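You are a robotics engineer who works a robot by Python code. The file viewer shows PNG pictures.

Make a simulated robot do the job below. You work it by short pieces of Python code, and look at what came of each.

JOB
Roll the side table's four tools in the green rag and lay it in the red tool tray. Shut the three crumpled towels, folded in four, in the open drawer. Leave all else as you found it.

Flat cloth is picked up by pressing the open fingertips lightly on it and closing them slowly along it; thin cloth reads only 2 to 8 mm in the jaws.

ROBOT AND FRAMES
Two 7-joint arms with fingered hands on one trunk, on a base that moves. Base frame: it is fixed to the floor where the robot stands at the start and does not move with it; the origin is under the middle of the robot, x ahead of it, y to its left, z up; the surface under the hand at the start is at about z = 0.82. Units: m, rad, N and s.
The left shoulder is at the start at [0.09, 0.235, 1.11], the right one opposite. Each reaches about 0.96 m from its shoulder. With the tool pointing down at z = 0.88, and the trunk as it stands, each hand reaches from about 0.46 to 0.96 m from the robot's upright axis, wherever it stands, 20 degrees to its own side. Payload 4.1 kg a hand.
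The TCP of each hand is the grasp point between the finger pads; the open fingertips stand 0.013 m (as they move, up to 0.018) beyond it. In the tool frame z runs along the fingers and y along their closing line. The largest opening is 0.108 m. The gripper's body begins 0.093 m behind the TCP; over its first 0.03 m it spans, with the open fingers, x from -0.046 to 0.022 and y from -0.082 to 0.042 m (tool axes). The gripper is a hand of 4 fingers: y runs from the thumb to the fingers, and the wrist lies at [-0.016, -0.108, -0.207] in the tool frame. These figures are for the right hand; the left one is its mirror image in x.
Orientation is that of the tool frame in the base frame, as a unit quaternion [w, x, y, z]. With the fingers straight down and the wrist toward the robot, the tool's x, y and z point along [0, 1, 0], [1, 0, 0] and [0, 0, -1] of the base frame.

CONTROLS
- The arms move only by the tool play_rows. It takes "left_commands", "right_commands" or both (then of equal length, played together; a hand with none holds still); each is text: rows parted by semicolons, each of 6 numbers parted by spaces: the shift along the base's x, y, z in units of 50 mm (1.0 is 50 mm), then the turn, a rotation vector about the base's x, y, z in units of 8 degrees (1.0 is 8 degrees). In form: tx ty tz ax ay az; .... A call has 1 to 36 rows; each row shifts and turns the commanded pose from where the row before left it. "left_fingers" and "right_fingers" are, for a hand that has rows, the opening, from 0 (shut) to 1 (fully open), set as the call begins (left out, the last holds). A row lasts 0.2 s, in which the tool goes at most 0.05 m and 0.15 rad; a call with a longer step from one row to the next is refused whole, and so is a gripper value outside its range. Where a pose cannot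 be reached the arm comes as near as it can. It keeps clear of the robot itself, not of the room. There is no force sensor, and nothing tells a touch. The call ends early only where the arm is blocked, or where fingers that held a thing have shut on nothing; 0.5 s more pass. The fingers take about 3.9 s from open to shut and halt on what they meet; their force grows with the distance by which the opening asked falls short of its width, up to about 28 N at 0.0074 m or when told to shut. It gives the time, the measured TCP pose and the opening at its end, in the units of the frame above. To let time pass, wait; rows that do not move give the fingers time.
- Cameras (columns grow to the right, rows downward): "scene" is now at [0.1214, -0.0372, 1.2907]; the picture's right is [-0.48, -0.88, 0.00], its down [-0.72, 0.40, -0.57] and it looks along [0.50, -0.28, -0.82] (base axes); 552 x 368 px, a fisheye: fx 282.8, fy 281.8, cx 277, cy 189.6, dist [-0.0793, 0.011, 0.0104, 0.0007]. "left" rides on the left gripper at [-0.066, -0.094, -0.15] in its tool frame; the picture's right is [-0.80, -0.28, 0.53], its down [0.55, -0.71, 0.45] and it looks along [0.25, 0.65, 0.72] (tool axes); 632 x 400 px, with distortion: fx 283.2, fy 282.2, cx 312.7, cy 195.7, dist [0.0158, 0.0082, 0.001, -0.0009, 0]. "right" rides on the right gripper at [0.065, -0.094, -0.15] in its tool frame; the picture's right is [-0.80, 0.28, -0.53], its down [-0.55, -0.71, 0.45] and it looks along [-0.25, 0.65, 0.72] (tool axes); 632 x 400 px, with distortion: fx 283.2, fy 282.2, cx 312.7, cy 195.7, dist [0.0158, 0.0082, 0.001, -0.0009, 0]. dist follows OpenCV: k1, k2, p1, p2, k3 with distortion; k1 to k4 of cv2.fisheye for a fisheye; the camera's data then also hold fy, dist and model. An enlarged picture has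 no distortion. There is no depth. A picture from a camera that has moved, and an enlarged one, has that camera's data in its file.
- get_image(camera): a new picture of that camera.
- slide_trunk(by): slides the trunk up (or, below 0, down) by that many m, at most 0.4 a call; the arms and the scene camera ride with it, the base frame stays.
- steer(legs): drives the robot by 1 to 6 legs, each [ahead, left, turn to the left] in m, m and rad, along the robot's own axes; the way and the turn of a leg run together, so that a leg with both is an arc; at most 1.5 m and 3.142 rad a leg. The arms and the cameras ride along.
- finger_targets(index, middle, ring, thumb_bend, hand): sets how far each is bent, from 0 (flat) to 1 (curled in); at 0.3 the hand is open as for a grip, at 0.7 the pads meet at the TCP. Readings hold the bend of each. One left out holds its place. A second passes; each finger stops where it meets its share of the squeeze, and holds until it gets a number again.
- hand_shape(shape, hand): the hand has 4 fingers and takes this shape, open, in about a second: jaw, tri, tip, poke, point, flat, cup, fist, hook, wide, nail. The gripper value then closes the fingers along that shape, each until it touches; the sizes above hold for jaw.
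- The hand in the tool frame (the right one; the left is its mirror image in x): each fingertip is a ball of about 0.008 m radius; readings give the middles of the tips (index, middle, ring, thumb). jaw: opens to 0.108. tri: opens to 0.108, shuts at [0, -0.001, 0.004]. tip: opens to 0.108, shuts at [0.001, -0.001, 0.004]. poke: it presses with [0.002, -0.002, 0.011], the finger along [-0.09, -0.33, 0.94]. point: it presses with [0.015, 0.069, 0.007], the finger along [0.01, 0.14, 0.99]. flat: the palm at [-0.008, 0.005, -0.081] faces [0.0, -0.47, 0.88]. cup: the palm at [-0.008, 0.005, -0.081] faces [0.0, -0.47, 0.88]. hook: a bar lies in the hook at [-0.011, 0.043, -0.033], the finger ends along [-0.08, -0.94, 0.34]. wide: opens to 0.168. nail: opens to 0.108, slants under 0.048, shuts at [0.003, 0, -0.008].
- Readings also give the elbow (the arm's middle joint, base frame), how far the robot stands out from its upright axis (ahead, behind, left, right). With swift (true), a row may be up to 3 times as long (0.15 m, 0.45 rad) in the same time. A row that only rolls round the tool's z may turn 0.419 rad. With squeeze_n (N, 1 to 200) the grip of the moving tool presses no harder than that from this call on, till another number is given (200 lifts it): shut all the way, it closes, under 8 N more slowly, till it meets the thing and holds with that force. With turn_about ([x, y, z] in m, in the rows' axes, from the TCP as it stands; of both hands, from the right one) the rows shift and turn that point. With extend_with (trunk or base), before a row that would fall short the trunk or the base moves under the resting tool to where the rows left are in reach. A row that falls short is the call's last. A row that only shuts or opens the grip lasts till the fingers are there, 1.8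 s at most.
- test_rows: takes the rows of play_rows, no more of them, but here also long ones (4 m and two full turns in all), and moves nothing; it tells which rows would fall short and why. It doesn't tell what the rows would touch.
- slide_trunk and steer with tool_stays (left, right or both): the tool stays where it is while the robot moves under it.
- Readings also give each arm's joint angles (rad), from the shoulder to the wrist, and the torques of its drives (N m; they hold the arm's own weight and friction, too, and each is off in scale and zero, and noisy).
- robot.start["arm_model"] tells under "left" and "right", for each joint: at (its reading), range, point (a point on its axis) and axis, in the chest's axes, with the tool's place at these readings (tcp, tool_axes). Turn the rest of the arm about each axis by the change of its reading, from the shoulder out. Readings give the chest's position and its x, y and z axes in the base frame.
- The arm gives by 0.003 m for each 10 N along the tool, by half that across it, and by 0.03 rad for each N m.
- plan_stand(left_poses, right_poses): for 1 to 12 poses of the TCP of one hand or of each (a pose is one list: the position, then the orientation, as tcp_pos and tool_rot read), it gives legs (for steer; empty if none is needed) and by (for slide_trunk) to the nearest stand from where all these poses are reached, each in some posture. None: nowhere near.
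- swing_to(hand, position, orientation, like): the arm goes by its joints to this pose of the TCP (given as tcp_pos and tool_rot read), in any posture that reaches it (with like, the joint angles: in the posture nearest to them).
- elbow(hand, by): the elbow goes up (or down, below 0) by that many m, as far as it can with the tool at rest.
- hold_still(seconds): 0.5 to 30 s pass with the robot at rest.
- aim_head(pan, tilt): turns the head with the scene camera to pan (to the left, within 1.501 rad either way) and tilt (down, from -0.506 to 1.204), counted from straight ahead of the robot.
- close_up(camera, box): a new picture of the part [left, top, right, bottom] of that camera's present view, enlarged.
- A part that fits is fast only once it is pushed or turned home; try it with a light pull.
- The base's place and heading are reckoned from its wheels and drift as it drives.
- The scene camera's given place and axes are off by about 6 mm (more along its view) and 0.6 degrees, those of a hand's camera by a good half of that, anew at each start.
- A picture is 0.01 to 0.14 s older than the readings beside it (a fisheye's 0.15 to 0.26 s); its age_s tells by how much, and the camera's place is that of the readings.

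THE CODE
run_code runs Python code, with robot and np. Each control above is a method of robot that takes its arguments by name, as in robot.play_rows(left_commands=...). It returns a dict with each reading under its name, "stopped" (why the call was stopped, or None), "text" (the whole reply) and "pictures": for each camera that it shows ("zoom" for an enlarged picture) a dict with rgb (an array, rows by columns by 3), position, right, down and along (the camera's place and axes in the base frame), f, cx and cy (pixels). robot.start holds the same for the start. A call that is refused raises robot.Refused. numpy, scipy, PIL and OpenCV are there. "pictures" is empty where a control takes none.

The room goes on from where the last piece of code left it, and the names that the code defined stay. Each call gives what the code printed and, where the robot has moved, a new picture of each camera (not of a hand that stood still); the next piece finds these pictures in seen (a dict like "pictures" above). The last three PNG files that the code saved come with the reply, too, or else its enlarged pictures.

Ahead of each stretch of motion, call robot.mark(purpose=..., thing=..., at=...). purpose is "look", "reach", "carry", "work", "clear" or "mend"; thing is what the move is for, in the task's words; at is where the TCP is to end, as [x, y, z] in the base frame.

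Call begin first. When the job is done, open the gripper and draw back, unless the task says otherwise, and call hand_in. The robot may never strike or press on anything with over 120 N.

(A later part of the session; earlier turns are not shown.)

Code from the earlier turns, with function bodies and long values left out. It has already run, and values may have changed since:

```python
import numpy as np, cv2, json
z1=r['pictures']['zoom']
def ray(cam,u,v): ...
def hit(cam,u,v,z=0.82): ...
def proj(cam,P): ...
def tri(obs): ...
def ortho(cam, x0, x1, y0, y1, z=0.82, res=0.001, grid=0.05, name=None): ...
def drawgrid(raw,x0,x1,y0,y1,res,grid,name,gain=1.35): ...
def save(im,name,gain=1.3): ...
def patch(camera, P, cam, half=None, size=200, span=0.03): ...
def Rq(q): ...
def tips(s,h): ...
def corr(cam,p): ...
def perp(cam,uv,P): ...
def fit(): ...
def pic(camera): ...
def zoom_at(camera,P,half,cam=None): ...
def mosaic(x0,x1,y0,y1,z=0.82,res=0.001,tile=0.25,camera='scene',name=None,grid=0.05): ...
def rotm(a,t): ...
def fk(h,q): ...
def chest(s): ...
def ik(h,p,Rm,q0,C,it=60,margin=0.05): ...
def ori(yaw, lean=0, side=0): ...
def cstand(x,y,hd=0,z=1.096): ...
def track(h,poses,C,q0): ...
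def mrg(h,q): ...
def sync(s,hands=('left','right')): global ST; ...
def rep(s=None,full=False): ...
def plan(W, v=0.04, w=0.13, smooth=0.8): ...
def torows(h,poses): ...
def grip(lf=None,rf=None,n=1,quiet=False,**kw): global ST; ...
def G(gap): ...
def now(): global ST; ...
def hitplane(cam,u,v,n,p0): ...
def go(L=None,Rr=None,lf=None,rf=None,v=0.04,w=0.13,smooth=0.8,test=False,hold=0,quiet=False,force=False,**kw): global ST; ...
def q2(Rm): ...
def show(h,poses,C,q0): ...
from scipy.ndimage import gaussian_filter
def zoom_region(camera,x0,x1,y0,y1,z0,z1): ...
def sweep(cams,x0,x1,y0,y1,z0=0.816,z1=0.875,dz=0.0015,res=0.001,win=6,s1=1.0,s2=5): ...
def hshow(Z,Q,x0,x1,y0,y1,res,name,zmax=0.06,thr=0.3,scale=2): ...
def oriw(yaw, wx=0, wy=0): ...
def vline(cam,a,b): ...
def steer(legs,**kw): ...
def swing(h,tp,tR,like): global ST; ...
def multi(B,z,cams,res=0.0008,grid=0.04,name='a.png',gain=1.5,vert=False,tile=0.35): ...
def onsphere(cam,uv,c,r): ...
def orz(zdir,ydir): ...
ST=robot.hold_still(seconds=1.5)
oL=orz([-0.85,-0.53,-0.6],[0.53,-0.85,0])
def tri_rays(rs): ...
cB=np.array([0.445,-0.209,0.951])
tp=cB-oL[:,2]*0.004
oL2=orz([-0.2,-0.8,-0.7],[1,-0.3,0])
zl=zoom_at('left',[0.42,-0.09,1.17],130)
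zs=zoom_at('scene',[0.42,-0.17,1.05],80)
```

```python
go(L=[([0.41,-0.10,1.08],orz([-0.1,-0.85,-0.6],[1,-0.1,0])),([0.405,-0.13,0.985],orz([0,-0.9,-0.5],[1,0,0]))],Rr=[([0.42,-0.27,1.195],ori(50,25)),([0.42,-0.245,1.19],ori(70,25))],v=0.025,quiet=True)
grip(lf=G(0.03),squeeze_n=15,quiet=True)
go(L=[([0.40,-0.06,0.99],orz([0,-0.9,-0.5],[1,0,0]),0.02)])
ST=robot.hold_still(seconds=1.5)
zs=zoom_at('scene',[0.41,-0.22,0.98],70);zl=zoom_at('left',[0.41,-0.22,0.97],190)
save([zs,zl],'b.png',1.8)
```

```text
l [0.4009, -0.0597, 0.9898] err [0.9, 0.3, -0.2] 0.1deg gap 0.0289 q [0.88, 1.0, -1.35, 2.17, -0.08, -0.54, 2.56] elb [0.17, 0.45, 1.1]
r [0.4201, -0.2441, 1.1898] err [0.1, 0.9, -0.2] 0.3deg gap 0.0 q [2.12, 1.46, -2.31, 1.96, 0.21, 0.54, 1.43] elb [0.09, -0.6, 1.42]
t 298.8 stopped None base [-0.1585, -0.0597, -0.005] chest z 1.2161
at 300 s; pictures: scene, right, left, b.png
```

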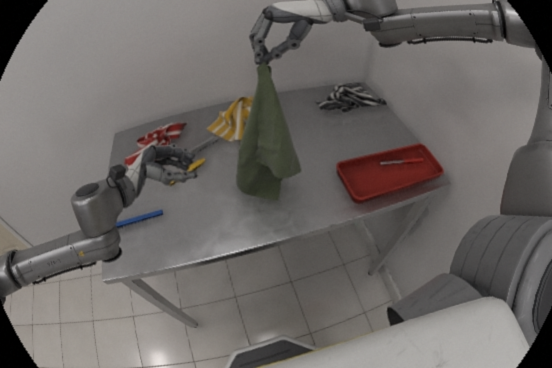

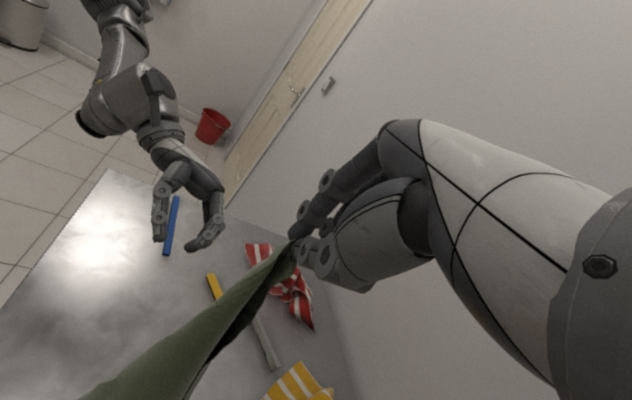

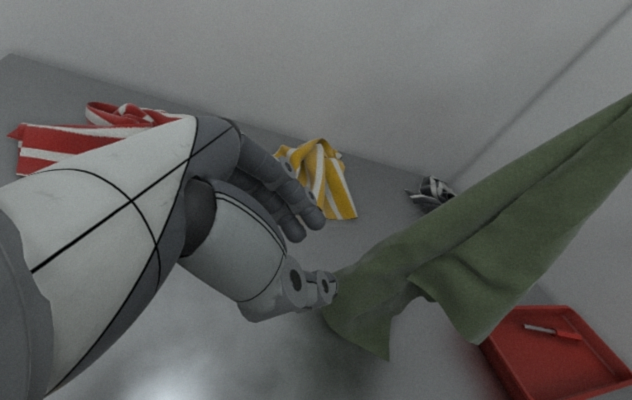

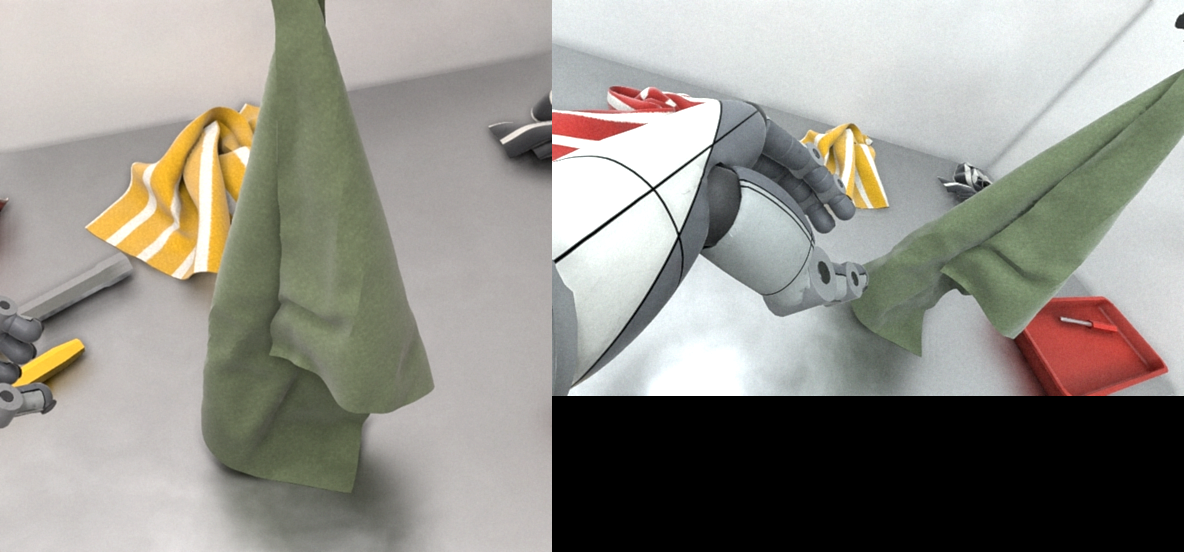

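```python
zs=zoom_at('scene',[0.39,-0.21,0.95],28);zl=zoom_at('left',[0.39,-0.21,0.95],75)
save([zs,zl],'b.png',2.0)
def match(c1,uv,c2,tr=(0.1,0.8),half=14,top=2):
    # depth along a ray of c1 by patch correlation with c2, trying several surface normals
    o,d=ray(c1,*uv);best=[]
    def band(c):
        if '_b' not in c:
            g=np.log(c['rgb'].astype(np.float32).mean(2)+8);c['_b']=g
        return c['_b']
    g1,g2=band(c1),band(c2);s=np.linspace(-1,1,25)*half*0.001;U,V=np.meshgrid(s,s)
    for t in np.arange(tr[0],tr[1],0.002):
        p=o+d*t;d2=p-c2['position'];d2/=np.linalg.norm(d2);n0=(d+d2)/np.linalg.norm(d+d2);b=-2
        e=np.cross(d,d2);e/=np.linalg.norm(e)
        for ang in (-0.6,-0.3,0,0.3,0.6):
            n=rotm(e,ang)@n0;f=np.cross(n,e);P=p+U.reshape(-1,1)*e+V.reshape(-1,1)*f;ims=[]
            for c,g in ((c1,g1),(c2,g2)):
                q=proj(c,P).astype(np.float32);im=cv2.remap(g,q[:,0].reshape(U.shape),q[:,1].reshape(U.shape),cv2.INTER_LINEAR);im=gaussian_filter(im,0.7)-gaussian_filter(im,4);ims.append((im-im.mean())/(im.std()+1e-6))
            b=max(b,(ims[0]*ims[1]).mean())
        best.append((b,t))
    b,t=max(best);return np.round(o+d*t,4),round(float(b),2)
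```

```text
at 304 s; pictures: b.png
```

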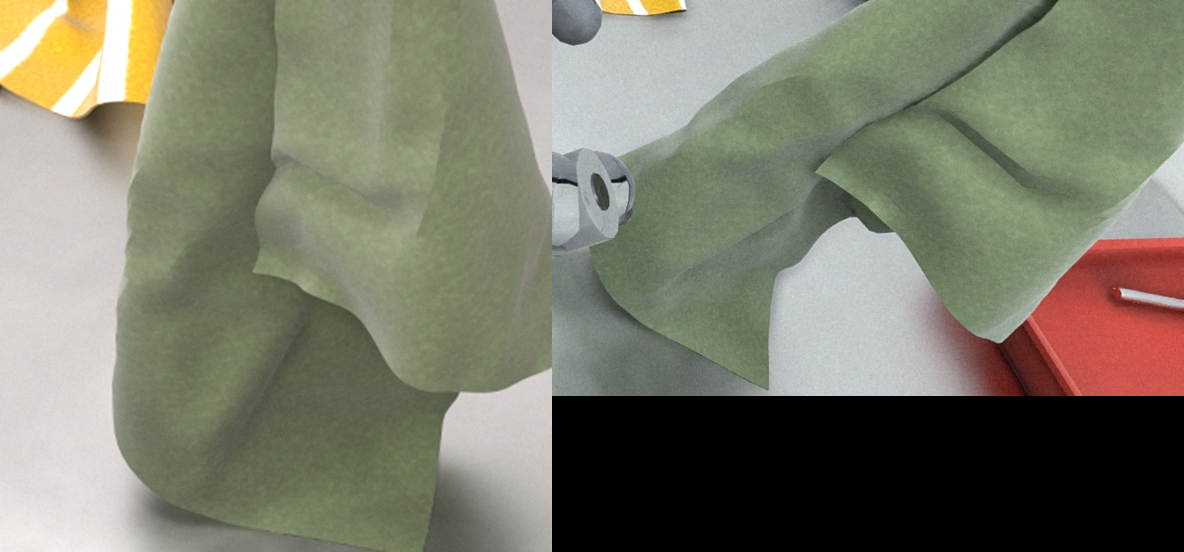

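```python
pB,e=tri([(zs,253,271),(zl,265,171)]);print(pB,e,np.linalg.norm(pB-np.array(ST['right_tcp_pos'])))
print('crease',tri([(zs,280,156),(zl,385,108)]),tri([(zs,410,210),(zl,480,185)]),'C',tri([(zs,424,550),(zl,216,389)]))
for uv in ((310,170),(340,180),(380,220),(420,250),(250,140),(220,150),(240,200),(180,150),(290,100),(330,70),(150,250)):
    print(uv,match(zl,uv,zs,(0.2,0.45),half=11))
```

```text
[ 0.40885434 -0.20600283  0.93770101] [0.0001, 0.0001] 0.25530364773751385
crease (array([ 0.40229308, -0.21559065,  0.98992059]), [0.0002, 0.0002]) (array([ 0.37227398, -0.24513726,  0.98613265]), [0.0011, 0.0011]) C (array([ 0.3642308 , -0.24690509,  0.82146483]), [0.0013, 0.0013])
(310, 170) (array([ 0.4034, -0.2191,  0.9472]), 0.89)
(340, 180) (array([ 0.3948, -0.222 ,  0.9545]), 0.64)
(380, 220) (array([ 0.3636, -0.1769,  0.9878]), 0.28)
(420, 250) (array([ 0.3576, -0.205 ,  0.9767]), 0.28)
(250, 140) (array([ 0.4206, -0.2025,  0.9415]), 0.57)
(220, 150) (array([ 0.4155, -0.1814,  0.9427]), 0.54)
(240, 200) (array([ 0.3839, -0.1512,  0.9651]), 0.6)
(180, 150) (array([ 0.4227, -0.1737,  0.9314]), 0.64)
(290, 100) (array([ 0.4154, -0.1893,  0.9755]), 0.53)
(330, 70) (array([ 0.4153, -0.1926,  0.9936]), 0.43)
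(150, 250) (array([ 0.4081, -0.1895,  0.8766]), 0.45)
at 304 s; pictures: none, as the robot has not moved
```

```python
go(Rr=[([0.41,-0.245,1.135],ori(70,25)),([0.31,-0.245,1.125],ori(70,22))],v=0.02)
ST=robot.hold_still(seconds=1.0)
zs=zoom_at('scene',[0.34,-0.22,0.93],55);zl=zoom_at('left',[0.34,-0.22,0.92],150)
save([zs,zl],'b.png',1.9)
```

```text
l [0.4012, -0.0603, 0.9895] err [1.2, -0.3, -0.5] 0.1deg gap 0.0289 q [0.88, 0.99, -1.35, 2.16, -0.08, -0.54, 2.56] elb [0.18, 0.44, 1.1]
r [0.3103, -0.2443, 1.1248] err [0.3, 0.7, -0.2] 0.4deg gap 0.0 q [1.92, 1.68, -2.19, 2.27, -0.18, 0.36, 1.62] elb [0.03, -0.64, 1.37]
t 310.5 stopped None base [-0.1585, -0.0597, -0.005] chest z 1.2165
at 312 s; pictures: scene, right, b.png
```

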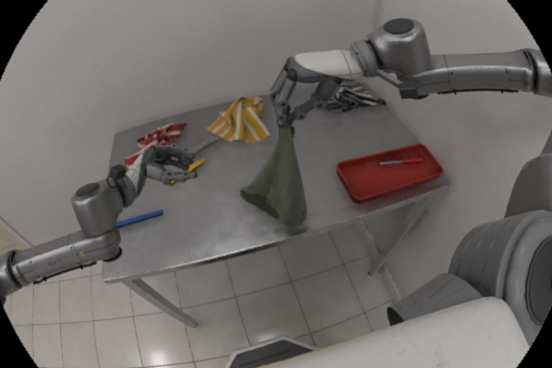

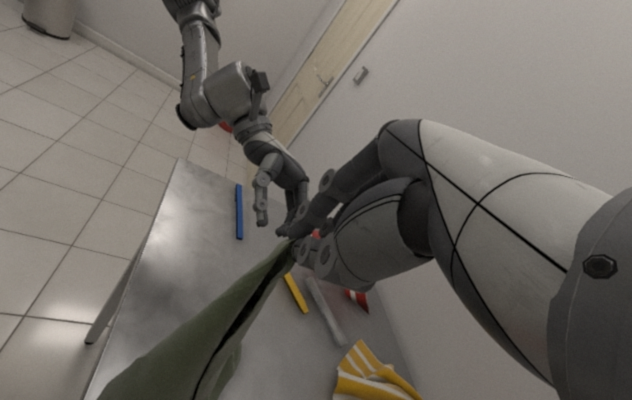

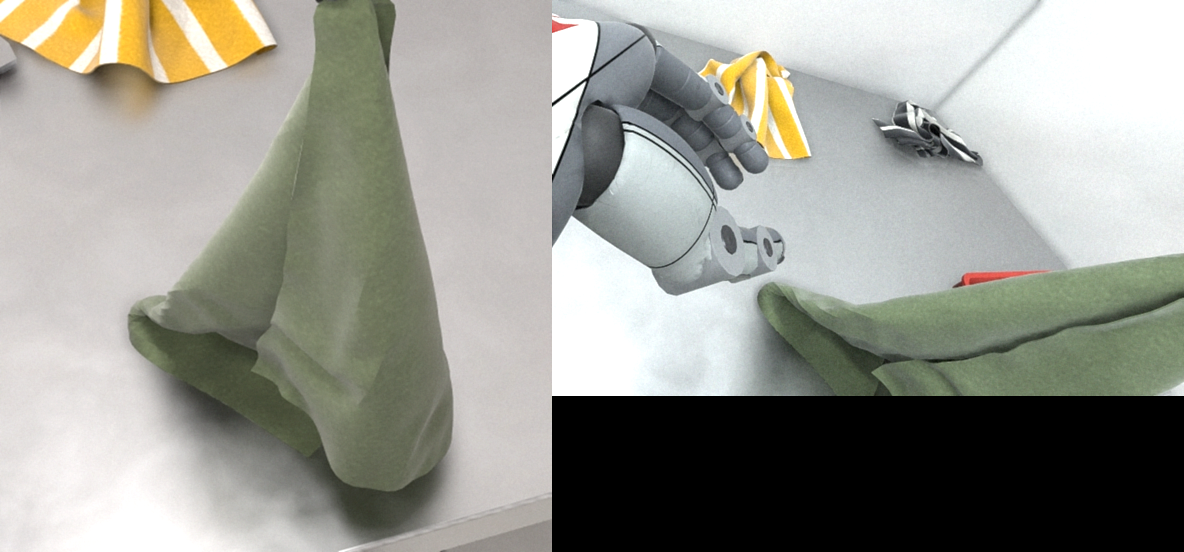

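```python
zs=zoom_at('scene',[0.33,-0.22,0.89],28);zl=zoom_at('left',[0.33,-0.22,0.89],70)
save([zs,zl],'b.png',2.1)
```

```text
at 312 s; pictures: b.png
```

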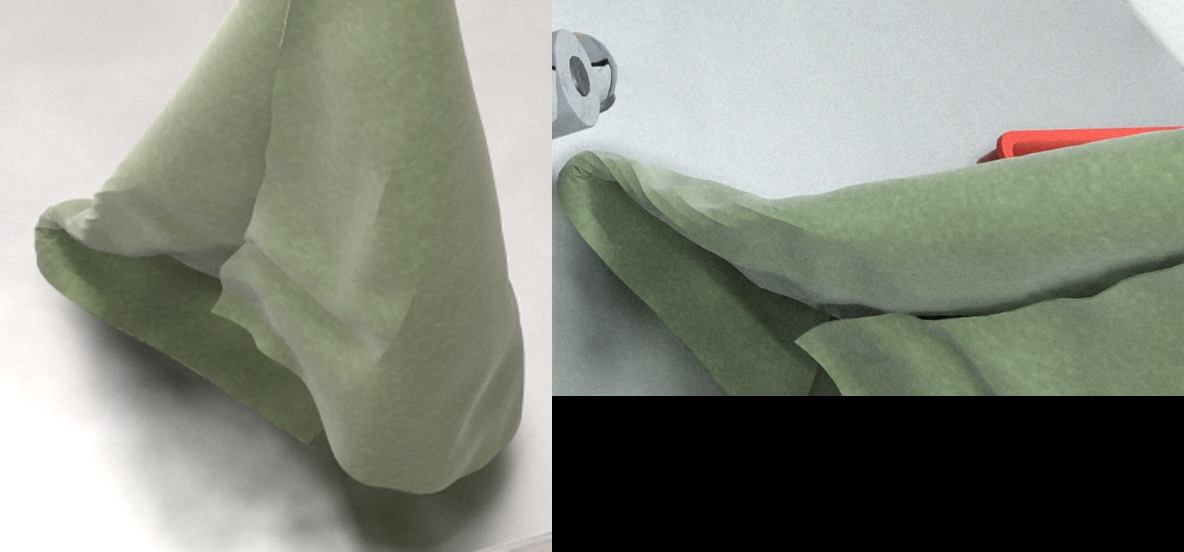

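```python
pB,e=tri([(zs,210,311),(zl,244,342)]);print(pB,e,np.linalg.norm(pB-np.array(ST['right_tcp_pos'])))
print('crease',tri([(zs,248,238),(zl,368,320)]))
for uv in ((280,350),(320,360),(220,290),(260,270),(320,280),(400,270),(200,330),(150,300)):
    print(uv,match(zl,uv,zs,(0.2,0.45),half=10))
```

```text
[ 0.33506432 -0.19873118  0.87719704] [0.0, 0.0] 0.25307418560615386
crease (array([ 0.32633781, -0.2095168 ,  0.92106392]), [0.0001, 0.0001])
(280, 350) (array([ 0.331 , -0.2238,  0.8669]), 0.47)
(320, 360) (array([ 0.3281, -0.2924,  0.8197]), 0.38)
(220, 290) (array([ 0.3459, -0.1686,  0.9077]), 0.6)
(260, 270) (array([ 0.347 , -0.1798,  0.9163]), 0.85)
(320, 280) (array([ 0.3413, -0.2089,  0.9115]), 0.64)
(400, 270) (array([ 0.3287, -0.1649,  0.9737]), 0.56)
(200, 330) (array([ 0.3525, -0.248 ,  0.8038]), 0.58)
(150, 300) (array([ 0.3613, -0.1991,  0.8376]), 0.44)
at 312 s; pictures: none, as the robot has not moved
```

```python
oL=orz([0.45,-0.85,-0.3],[0.88,0.47,0]);cB=np.array([0.329,-0.213,0.886]);tp=cB-oL[:,2]*0.004
go(L=[([0.32,-0.10,0.93],oL),(tp+np.array([-0.012,0.05,-0.002]),oL,0.025),(tp,oL,0.012)],lf=G(0.022))
zl=zoom_at('left',cB,90);zs=zoom_at('scene',cB,28)
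save([zs,zl],'b.png',2.0)
```

```text
l [0.3283, -0.2099, 0.8868] err [1.1, -0.3, -0.4] 0.3deg gap 0.0232 q [0.29, 0.22, -1.23, 1.85, -0.85, -1.02, 2.62] elb [0.04, 0.23, 0.86]
r [0.3102, -0.2447, 1.1249] err [0.2, 0.3, -0.1] 0.4deg gap 0.0 q [1.92, 1.68, -2.19, 2.27, -0.18, 0.36, 1.62] elb [0.03, -0.64, 1.37]
t 315.3 stopped None base [-0.1585, -0.0597, -0.005] chest z 1.2158
at 315 s; pictures: scene, left, b.png
```

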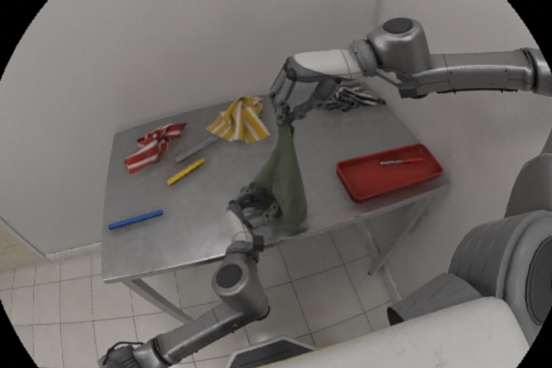

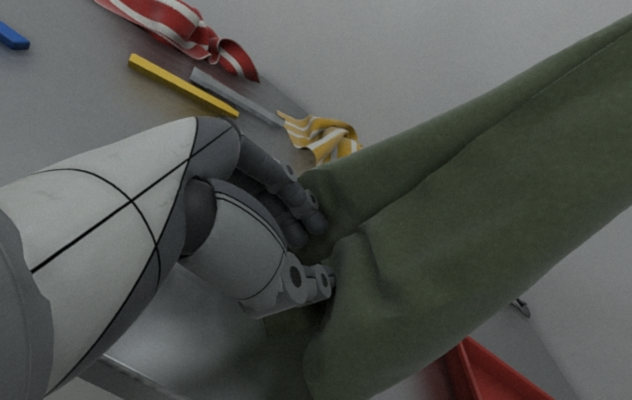

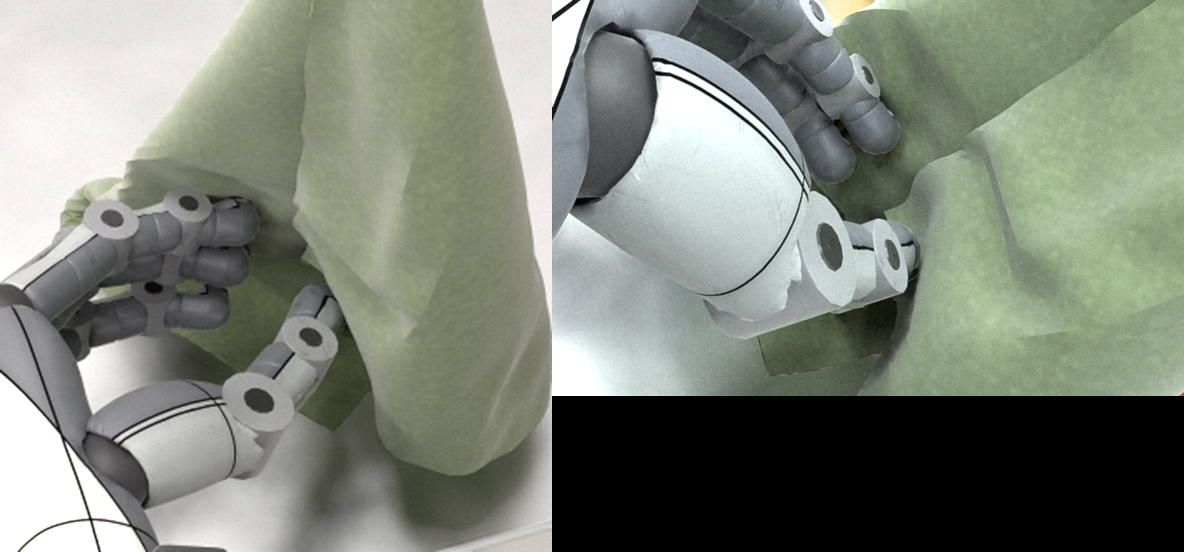

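```python
print(tri([(zs,303,262),(zl,333,210)]),tri([(zs,297,190),(zl,420,138)]));print(tips(ST,'left'))
oL=orz([-0.35,-0.9,-0.3],[0.93,-0.36,0]);cB=np.array([0.331,-0.216,0.886]);tp=cB-oL[:,2]*0.004
go(L=[(tp,oL)],w=0.1)
zl=zoom_at('left',cB,90);zs=zoom_at('scene',cB,28)
save([zs,zl],'b.png',2.0)
```

```text
(array([ 0.33833128, -0.22470234,  0.87821353]), [0.0005, 0.0005]) (array([ 0.33444072, -0.22308728,  0.92049136]), [0.0007, 0.0007])
[[ 0.34796768 -0.20647158  0.89300712]
 [ 0.34487373 -0.20243     0.87655254]
 [ 0.34276515 -0.19385142  0.86016651]
 [ 0.31204202 -0.22148355  0.88496984]]
l [0.3339, -0.2125, 0.8868] err [1.5, -0.1, -0.4] 0.3deg gap 0.0232 q [0.69, 0.55, -1.33, 1.73, -0.29, -0.06, 2.5] elb [0.17, 0.32, 0.97]
r [0.3101, -0.2447, 1.125] err [0.1, 0.3, 0.0] 0.4deg gap 0.0 q [1.93, 1.68, -2.19, 2.27, -0.18, 0.37, 1.62] elb [0.02, -0.64, 1.37]
t 318.0 stopped None base [-0.1585, -0.0597, -0.005] chest z 1.2155
at 318 s; pictures: scene, left, b.png
```

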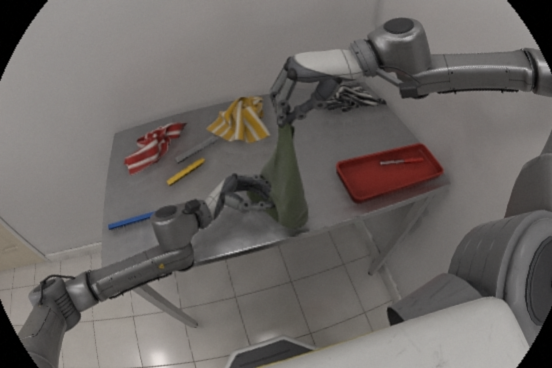

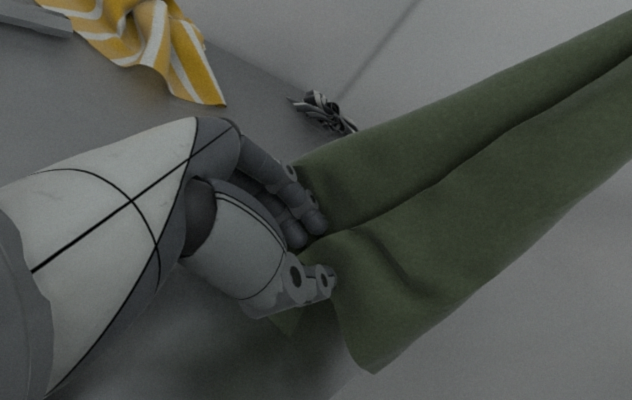

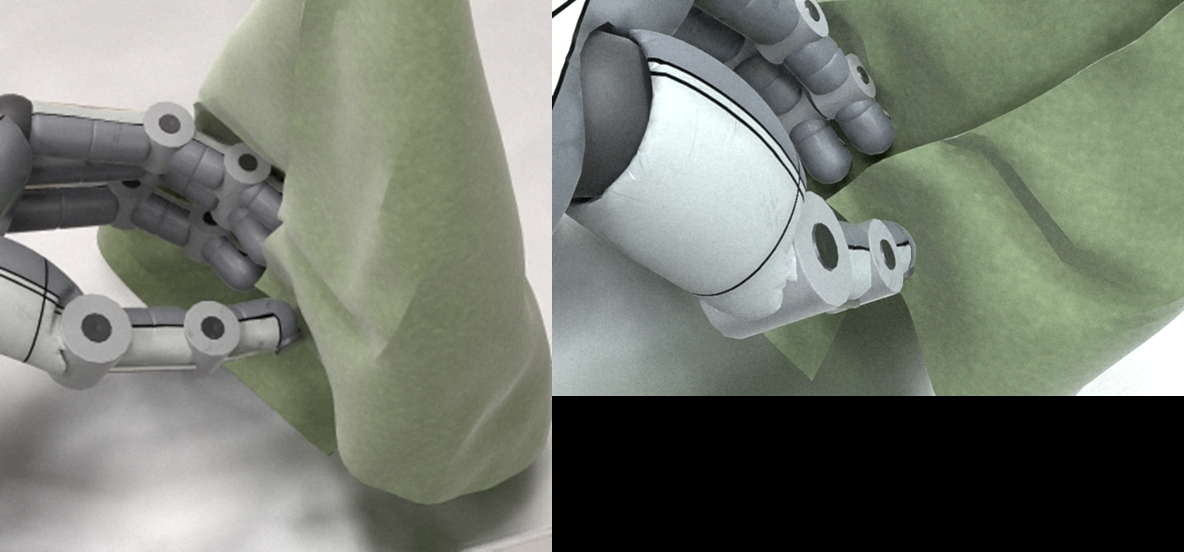

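```python
print(tri([(zs,256,285),(zl,278,200)]))
go(L=[(tp+np.array([-0.003,-0.009,0.002]),oL,0.004)],lf=0,squeeze_n=15,smooth=0,hold=3,quiet=True);print(ST['left_finger_gap'],ST['left_fingertips'])
oL2=orz([0.1,-0.75,-0.7],[1,0,0])
go(L=[(tp+np.array([-0.01,0.06,0.04]),oL,0.02),([0.36,-0.10,1.08],orz([-0.1,-0.85,-0.5],[1,-0.15,0])),([0.40,-0.085,1.20],oL2)],Rr=[([0.32,-0.25,1.14],ori(65,22)),([0.37,-0.30,1.19],ori(50,25)),([0.40,-0.325,1.20],ori(40,25))],v=0.025)
zs=zoom_at('scene',[0.40,-0.2,1.03],85)
save([zs,pic('left')],'b.png',1.8)
```

```text
(array([ 0.33726494, -0.21059241,  0.87776353]), [0.0001, 0.0001])
0.0 [[-0.0091, 0.0031, 0.0036], [0.0088, 0.002, 0.0057], [0.0284, 0.0, -0.0005], [-0.0011, -0.0089, 0.0057]]
l [0.4019, -0.0857, 1.1991] err [1.9, -0.7, -0.9] 0.3deg gap 0.0 q [1.69, 1.11, -1.53, 2.4, 0.6, -0.88, 2.51] elb [0.22, 0.4, 1.35]
r [0.4002, -0.3242, 1.2008] err [0.2, 0.8, 0.8] 0.2deg gap 0.0 q [2.13, 1.76, -2.18, 2.05, -0.77, 0.3, 2.56] elb [-0.01, -0.64, 1.38]
t 325.9 stopped None base [-0.1585, -0.0597, -0.005] chest z 1.2163
at 326 s; pictures: scene, right, left, b.png
```

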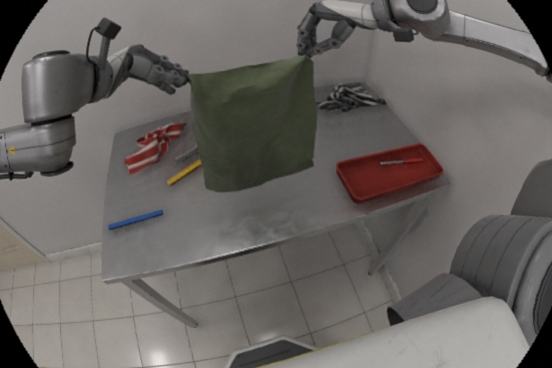

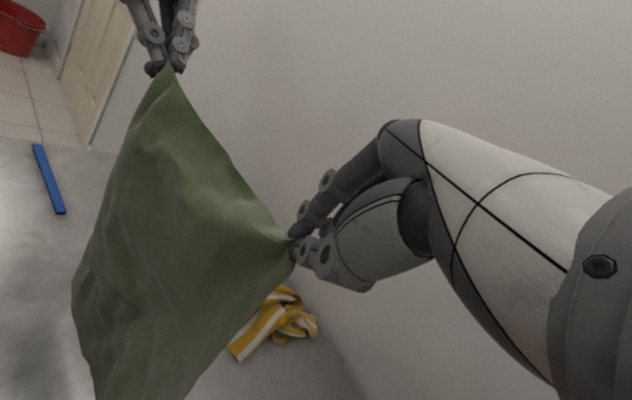

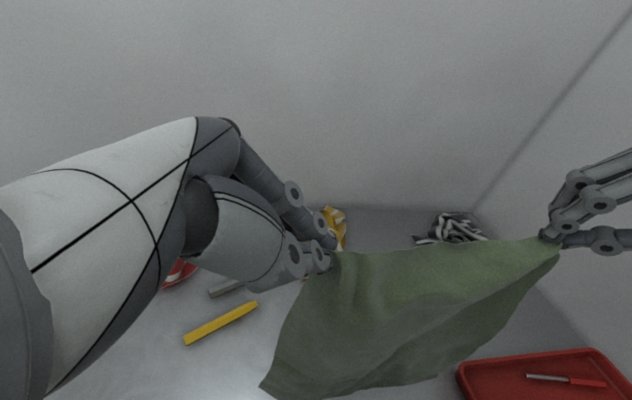

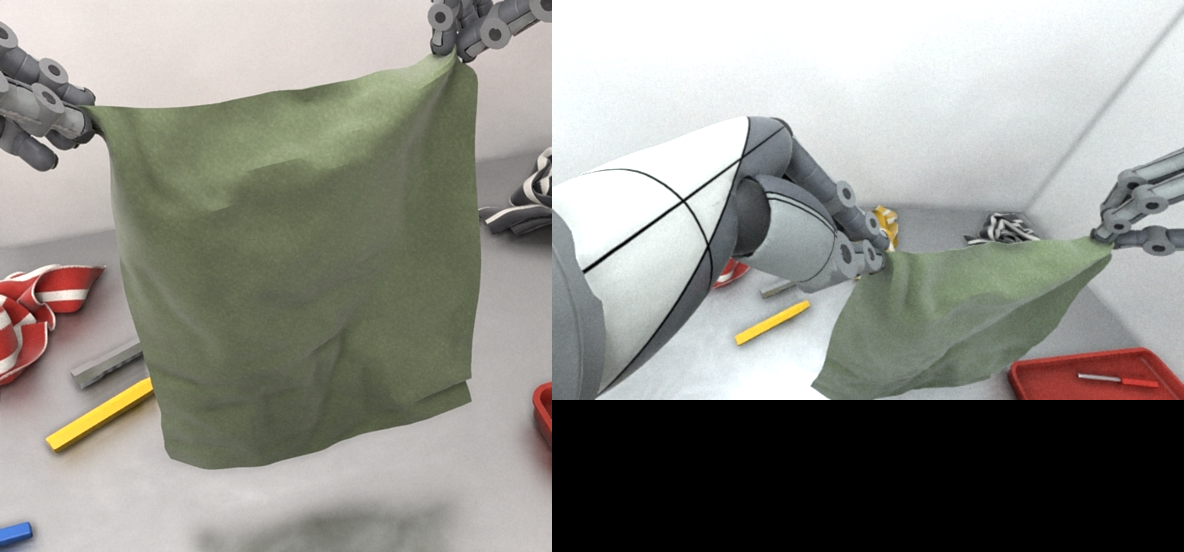

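```python
def iks(h,p,Rm,C,n=14,seed=0):
    rs=np.random.RandomState(seed);out=[]
    for i in range(n):
        q0=np.array([rs.uniform(0,1.8),rs.uniform(0.2,1.6),rs.uniform(-2.2,-0.3),1.8,rs.uniform(0,1.2),-1.0,rs.uniform(0.6,2)])
        q,e,P=ik(h,p,Rm,q0,C,it=50)
        if e<0.002 and q[5]<0.1 and abs(q[4])<2: out.append((q,P))
    return out
for bx,by,hd in ((-0.16,-0.06,0),(-0.14,-0.14,0),(-0.12,-0.10,-20),(-0.10,-0.14,-15)):
    C=cstand(bx,by,np.radians(hd),1.216);print(bx,by,hd)
    for h,p,o in (('left',[0.33,-0.48,0.86],ori(-10)),('left',[0.33,-0.48,0.86],oriw(-30,-15)),('right',[0.315,-0.716,0.86],ori(-10)),('right',[0.315,-0.716,0.86],oriw(-20,-15))):
        s=iks(h,p,o,C,n=8);print('  ',h,sorted([(round(float(mrg(h,q)),2),round(float(P[3][1]),2),round(float(P[3][2]),2)) for q,P in s])[::-1][:6])
```

```text
-0.16 -0.06 0
   left []
   left [(0.14, -0.03, 1.1), (0.13, -0.02, 1.08), (0.11, -0.02, 1.06), (0.11, -0.02, 1.06), (0.09, -0.02, 1.04), (0.07, -0.03, 1.03)]
   right [(0.75, -0.67, 1.29), (0.75, -0.68, 1.28), (0.73, -0.68, 1.28), (0.73, -0.68, 1.28), (0.72, -0.68, 1.28), (0.68, -0.65, 1.06)]
   right [(0.61, -0.67, 1.29), (0.6, -0.68, 1.28), (0.6, -0.68, 1.27), (0.6, -0.68, 1.27), (0.6, -0.68, 1.26), (0.58, -0.68, 1.17)]
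-0.14 -0.14 0
   left [(0.15, -0.11, 1.14), (0.14, -0.11, 1.11), (0.13, -0.11, 1.09), (0.12, -0.1, 1.07), (0.11, -0.1, 1.07), (0.07, -0.11, 1.04)]
   left [(0.36, -0.03, 1.09), (0.34, -0.02, 1.06), (0.33, -0.02, 1.04), (0.32, -0.02, 1.02), (0.3, -0.02, 1.01), (0.26, -0.03, 0.98)]
   right [(0.56, -0.75, 1.31), (0.53, -0.75, 1.3), (0.53, -0.75, 1.3), (0.53, -0.75, 1.29), (0.52, -0.76, 1.29), (0.45, -0.75, 1.15)]
   right [(0.37, -0.75, 1.29), (0.37, -0.76, 1.27), (0.37, -0.76, 1.27), (0.37, -0.76, 1.27), (0.37, -0.76, 1.26), (0.37, -0.76, 1.18)]
-0.12 -0.1 -20
   left [(0.41, -0.13, 1.13), (0.35, -0.13, 1.11), (0.3, -0.12, 1.08), (0.26, -0.12, 1.05), (0.26, -0.12, 1.05), (0.22, -0.12, 1.02)]
   left [(0.62, -0.05, 1.08), (0.6, -0.04, 1.05), (0.58, -0.04, 1.02), (0.56, -0.04, 1.01), (0.53, -0.03, 0.99), (0.51, -0.03, 0.97)]
   right [(0.62, -0.7, 1.05), (0.62, -0.71, 1.08), (0.62, -0.74, 1.23), (0.61, -0.72, 1.1), (0.61, -0.73, 1.19), (0.61, -0.73, 1.17)]
   right [(0.54, -0.69, 1.04), (0.53, -0.71, 1.09), (0.53, -0.71, 1.08), (0.53, -0.73, 1.21), (0.53, -0.73, 1.17), (0.53, -0.73, 1.17)]
-0.1 -0.14 -15
   left [(0.38, -0.14, 1.13), (0.3, -0.13, 1.1), (0.25, -0.13, 1.07), (0.21, -0.12, 1.05), (0.21, -0.12, 1.04), (0.16, -0.12, 1.01)]
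   left [(0.6, -0.05, 1.08), (0.58, -0.04, 1.04), (0.56, -0.04, 1.02), (0.55, -0.04, 1.0), (0.52, -0.04, 0.98), (0.49, -0.04, 0.96)]
   right [(0.47, -0.77, 1.25), (0.45, -0.77, 1.21), (0.45, -0.78, 1.22), (0.45, -0.78, 1.22), (0.44, -0.73, 1.05), (0.44, -0.75, 1.1)]
   right [(0.37, -0.73, 1.04), (0.37, -0.75, 1.09), (0.37, -0.76, 1.11), (0.37, -0.77, 1.23), (0.36, -0.77, 1.19), (0.36, -0.77, 1.19)]
at 326 s; pictures: none, as the robot has not moved
```

```python
import inspect, time
rep(full=True)
cs=pic('scene'); cl=pic('left'); cr=pic('right')
save(cs['rgb'],'s.png'); save([cl['rgb'],cr['rgb']],'h.png')
```

```text
l [0.4019, -0.0857, 1.1991] err [1.9, -0.7, -0.9] 0.3deg gap 0.0 q [1.69, 1.11, -1.53, 2.4, 0.6, -0.88, 2.51] elb [0.22, 0.4, 1.35]
   tips [[-0.0102, 0.002, 0.0033], [0.0105, -0.0011, 0.004], [0.0284, 0.0, -0.0005], [0.0, -0.0066, 0.0038]] bend [0.7, 0.72, 0.72, 0.7] tq [20.37, 4.2, 7.43, 0.05, -1.14, 0.02, 0.01]
r [0.4002, -0.3242, 1.2008] err [0.2, 0.8, 0.8] 0.2deg gap 0.0 q [2.13, 1.76, -2.18, 2.05, -0.77, 0.3, 2.56] elb [-0.01, -0.64, 1.38]
   tips [[0.0095, 0.0097, 0.0054], [-0.0105, 0.0021, 0.0024], [-0.0265, 0.0023, 0.0003], [0.0023, -0.0008, 0.0005]] bend [0.67, 0.72, 0.71, 0.73] tq [11.64, -5.17, 8.87, -2.59, 1.05, -0.99, 0.08]
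t 325.9 stopped None base [-0.1585, -0.0597, -0.005] chest z 1.2163
at 328 s; pictures: s.png, h.png
```

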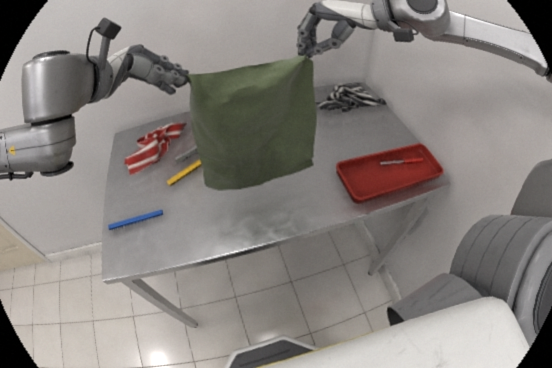

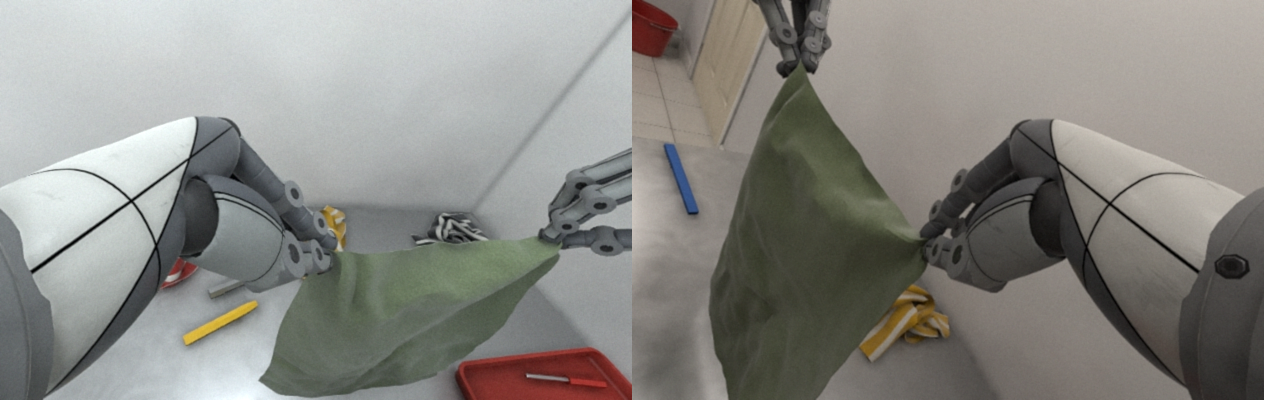

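```python
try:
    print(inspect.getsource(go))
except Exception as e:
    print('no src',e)
z1=zoom_at('scene',[0.40,-0.2,1.02],0.24)
print(type(z1), z1.keys() if isinstance(z1,dict) else '')
save(z1['rgb'],'z1.png')
im=mosaic(0.2,0.9,-0.85,0.3,0.82,0.0013,name='m.png')
print(robot.start['text'][:3000])
```

```text
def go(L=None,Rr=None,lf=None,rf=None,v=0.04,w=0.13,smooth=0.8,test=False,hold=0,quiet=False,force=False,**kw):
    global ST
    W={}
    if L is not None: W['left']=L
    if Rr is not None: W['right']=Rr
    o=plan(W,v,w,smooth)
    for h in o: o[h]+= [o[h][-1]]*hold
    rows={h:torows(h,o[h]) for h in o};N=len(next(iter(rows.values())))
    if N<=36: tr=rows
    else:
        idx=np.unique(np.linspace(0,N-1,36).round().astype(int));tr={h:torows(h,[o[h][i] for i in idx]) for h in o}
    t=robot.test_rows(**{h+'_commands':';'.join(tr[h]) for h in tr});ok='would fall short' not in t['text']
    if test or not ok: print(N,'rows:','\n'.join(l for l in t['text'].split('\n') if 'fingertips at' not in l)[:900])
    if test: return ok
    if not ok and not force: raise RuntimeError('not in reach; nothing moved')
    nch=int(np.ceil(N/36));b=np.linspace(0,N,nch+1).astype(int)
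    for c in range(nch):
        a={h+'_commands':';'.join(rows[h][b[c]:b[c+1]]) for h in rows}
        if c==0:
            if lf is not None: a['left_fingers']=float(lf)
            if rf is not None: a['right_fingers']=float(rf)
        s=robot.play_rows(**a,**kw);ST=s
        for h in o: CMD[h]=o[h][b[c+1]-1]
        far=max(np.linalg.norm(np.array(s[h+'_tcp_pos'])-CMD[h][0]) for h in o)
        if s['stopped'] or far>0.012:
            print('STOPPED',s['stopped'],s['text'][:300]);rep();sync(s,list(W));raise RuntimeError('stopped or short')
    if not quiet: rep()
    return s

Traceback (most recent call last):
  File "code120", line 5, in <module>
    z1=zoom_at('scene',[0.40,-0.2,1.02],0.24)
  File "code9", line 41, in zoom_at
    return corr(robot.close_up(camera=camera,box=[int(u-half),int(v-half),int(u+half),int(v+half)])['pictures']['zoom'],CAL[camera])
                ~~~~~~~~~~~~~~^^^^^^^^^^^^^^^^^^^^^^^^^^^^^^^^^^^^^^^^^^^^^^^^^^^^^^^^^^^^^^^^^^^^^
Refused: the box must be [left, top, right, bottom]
at 328 s; pictures: none, as the robot has not moved
```

```python
z1=zoom_at('scene',[0.40,-0.2,1.02],85)
save(z1['rgb'],'z1.png')
im=mosaic(0.2,0.9,-0.85,0.3,0.82,0.0013,name='m.png')
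```

```text
at 328 s; pictures: z1.png, m.png
```

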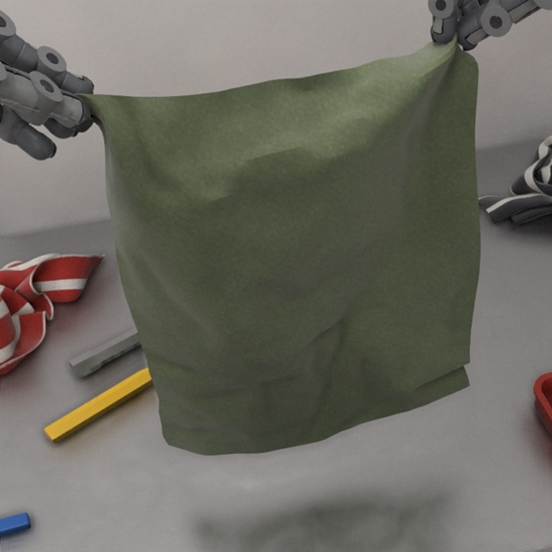

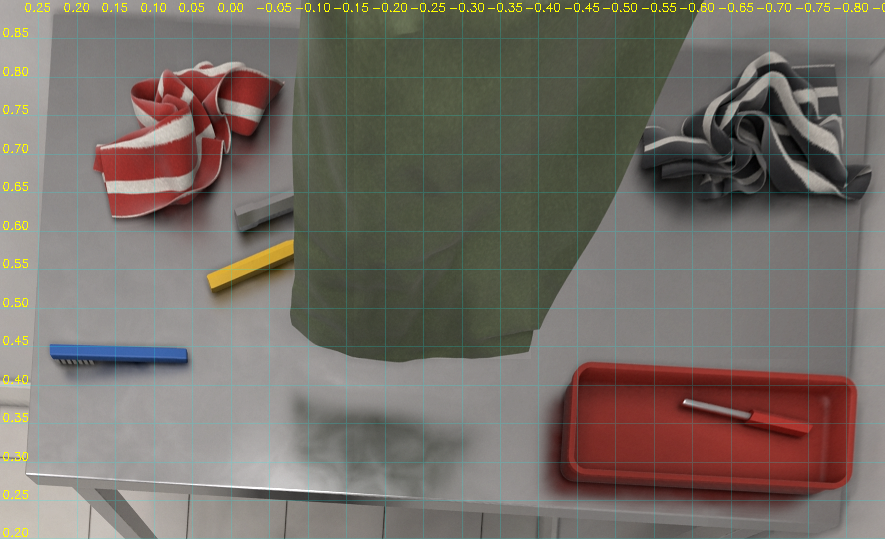

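```python
cl=pic('left');cr=pic('right');cs=pic('scene')
a=ortho(cr,0.4,0.9,-0.5,0.1,0.822,0.001,0.05,'a.png')
b=ortho(cl,0.4,0.9,-0.5,0.1,0.822,0.001,0.05,'b.png')
C=chest(ST)
qL=ST['left_joint angles'];qR=ST['right_joint angles']
for yaw in (0,-20,-40):
  for x in (0.265,0.36,0.58):
    s=iks('left',[x,-0.135,0.832],ori(yaw),C,n=6)
    print('L',yaw,x,[(round(mrg('left',q),2)) for q,P in s])
for yaw in (0,20):
  for x in (0.265,0.36,0.58):
    s=iks('right',[x,-0.36,0.832],ori(yaw),C,n=6)
    print('R',yaw,x,[(round(mrg('right',q),2)) for q,P in s])
```

```text
L 0 0.265 [np.float64(0.08), np.float64(0.08), np.float64(0.12), np.float64(0.05), np.float64(0.17), np.float64(0.06)]
L 0 0.36 [np.float64(0.3), np.float64(0.28), np.float64(0.33), np.float64(0.25), np.float64(0.43), np.float64(0.23)]
L 0 0.58 [np.float64(0.63), np.float64(0.6), np.float64(0.64), np.float64(0.58), np.float64(0.67), np.float64(0.53)]
L -20 0.265 [np.float64(0.32), np.float64(0.32), np.float64(0.31), np.float64(0.3), np.float64(0.32), np.float64(0.28)]
L -20 0.36 [np.float64(0.51), np.float64(0.52), np.float64(0.51), np.float64(0.49), np.float64(0.5), np.float64(0.46)]
L -20 0.58 [np.float64(0.71), np.float64(0.67), np.float64(0.72), np.float64(0.65), np.float64(0.75), np.float64(0.61)]
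L -40 0.265 [np.float64(0.29), np.float64(0.3), np.float64(0.29), np.float64(0.3), np.float64(0.29), np.float64(0.31)]
L -40 0.36 [np.float64(0.5), np.float64(0.51), np.float64(0.5), np.float64(0.51), np.float64(0.5), np.float64(0.52)]
L -40 0.58 [np.float64(0.76), np.float64(0.71), np.float64(0.76), np.float64(0.69), np.float64(0.79), np.float64(0.68)]
R 0 0.265 [np.float64(0.05), np.float64(0.07), np.float64(0.05), np.float64(0.05), np.float64(0.09), np.float64(0.07)]
R 0 0.36 [np.float64(0.25), np.float64(0.25), np.float64(0.25), np.float64(0.25), np.float64(0.26), np.float64(0.26)]
R 0 0.58 [np.float64(0.94), np.float64(0.95), np.float64(0.94), np.float64(0.94), np.float64(0.93), np.float64(0.89)]
R 20 0.265 [np.float64(0.09), np.float64(0.06), np.float64(0.11), np.float64(0.07), np.float64(0.16), np.float64(0.06)]
R 20 0.36 [np.float64(0.29), np.float64(0.28), np.float64(0.29), np.float64(0.28), np.float64(0.31), np.float64(0.28)]
R 20 0.58 [np.float64(0.98), np.float64(0.99), np.float64(0.98), np.float64(1.0), np.float64(0.97), np.float64(1.0)]
at 328 s; pictures: a.png, b.png
```

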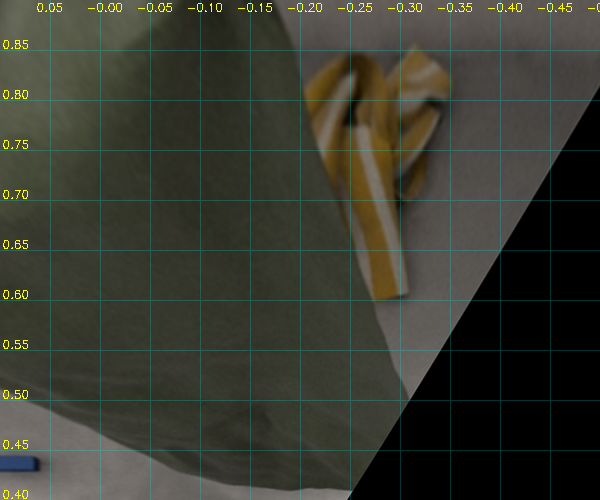

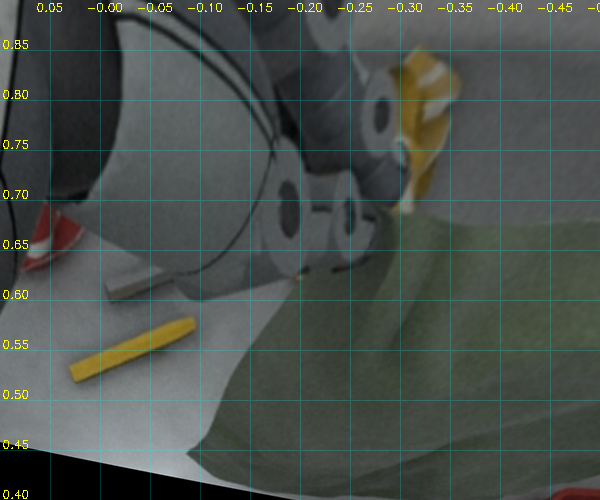

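```python
def best(h,p,Rm,C,n=5):
    s=iks(h,p,Rm,C,n=n)
    if not s: return (-1,None)
    q,P=max(s,key=lambda a:mrg(h,a[0]))
    return (round(float(mrg(h,q)),2),round(float(P[3][1]),2))
KL=[([0.265,-0.15,0.832],ori(0)),([0.595,-0.125,0.832],ori(0)),([0.25,-0.125,0.86],ori(0,35)),([0.36,-0.13,0.832],ori(0)),([0.35,-0.48,0.85],ori(0)),([0.35,-0.48,0.85],ori(-25)),([0.35,-0.48,0.85],oriw(-25,-15))]
KR=[([0.265,-0.34,0.832],ori(0)),([0.595,-0.37,0.832],ori(0)),([0.25,-0.37,0.86],ori(0,35)),([0.36,-0.365,0.832],ori(0)),([0.335,-0.716,0.85],ori(-5))]
t0=time.time()
for st in [(-0.1585,-0.06,0,1.216),(-0.22,-0.06,0,1.216),(-0.24,-0.12,0,1.216),(-0.28,-0.12,0,1.216),(-0.24,-0.16,0,1.216),(-0.24,-0.12,0,1.12),(-0.22,-0.10,-0.2,1.216)]:
    C=cstand(*st)
    print(st,'L',[best('left',p,Rm,C)[0] for p,Rm in KL],'R',[best('right',p,Rm,C) for p,Rm in KR])
print(time.time()-t0)
```

```text
(-0.1585, -0.06, 0, 1.216) L [0.24, 0.68, 0.26, 0.42, -1, -1, 0.11] R [(0.06, -0.26), (1.0, -0.54), (0.2, -0.61), (0.25, -0.64), (0.81, -0.67)]
(-0.22, -0.06, 0, 1.216) L [0.35, 0.53, 0.3, 0.55, -1, -1, 0.07] R [(0.16, -0.64), (1.21, -0.5), (0.27, -0.65), (0.4, -0.6), (0.9, -0.67)]
(-0.24, -0.12, 0, 1.216) L [0.4, 0.64, 0.36, 0.61, -1, 0.12, 0.26] R [(0.19, -0.64), (1.1, -0.52), (0.26, -0.65), (0.44, -0.63), (0.8, -0.73)]
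(-0.28, -0.12, 0, 1.216) L [0.49, -1, 0.42, 0.7, -1, 0.05, 0.22] R [(0.29, -0.63), (0.85, -0.47), (0.33, -0.64), (0.57, -0.62), (0.9, -0.71)]
(-0.24, -0.16, 0, 1.216) L [0.33, 0.74, 0.41, 0.55, 0.12, 0.26, 0.38] R [(0.2, -0.66), (1.04, -0.54), (0.25, -0.67), (0.45, -0.65), (0.71, -0.77)]
(-0.24, -0.12, 0, 1.12) L [0.25, 0.75, 0.31, 0.47, 0.08, 0.22, 0.35] R [(0.07, -0.53), (1.08, -0.54), (-1, None), (0.3, -0.64), (0.69, -0.73)]
(-0.22, -0.1, -0.2, 1.216) L [0.22, 0.99, 0.42, 0.43, 0.22, 0.36, 0.48] R [(0.26, -0.62), (0.86, -0.48), (0.3, -0.66), (0.53, -0.61), (0.88, -0.7)]
1.315349817276001
at 328 s; pictures: none, as the robot has not moved
```

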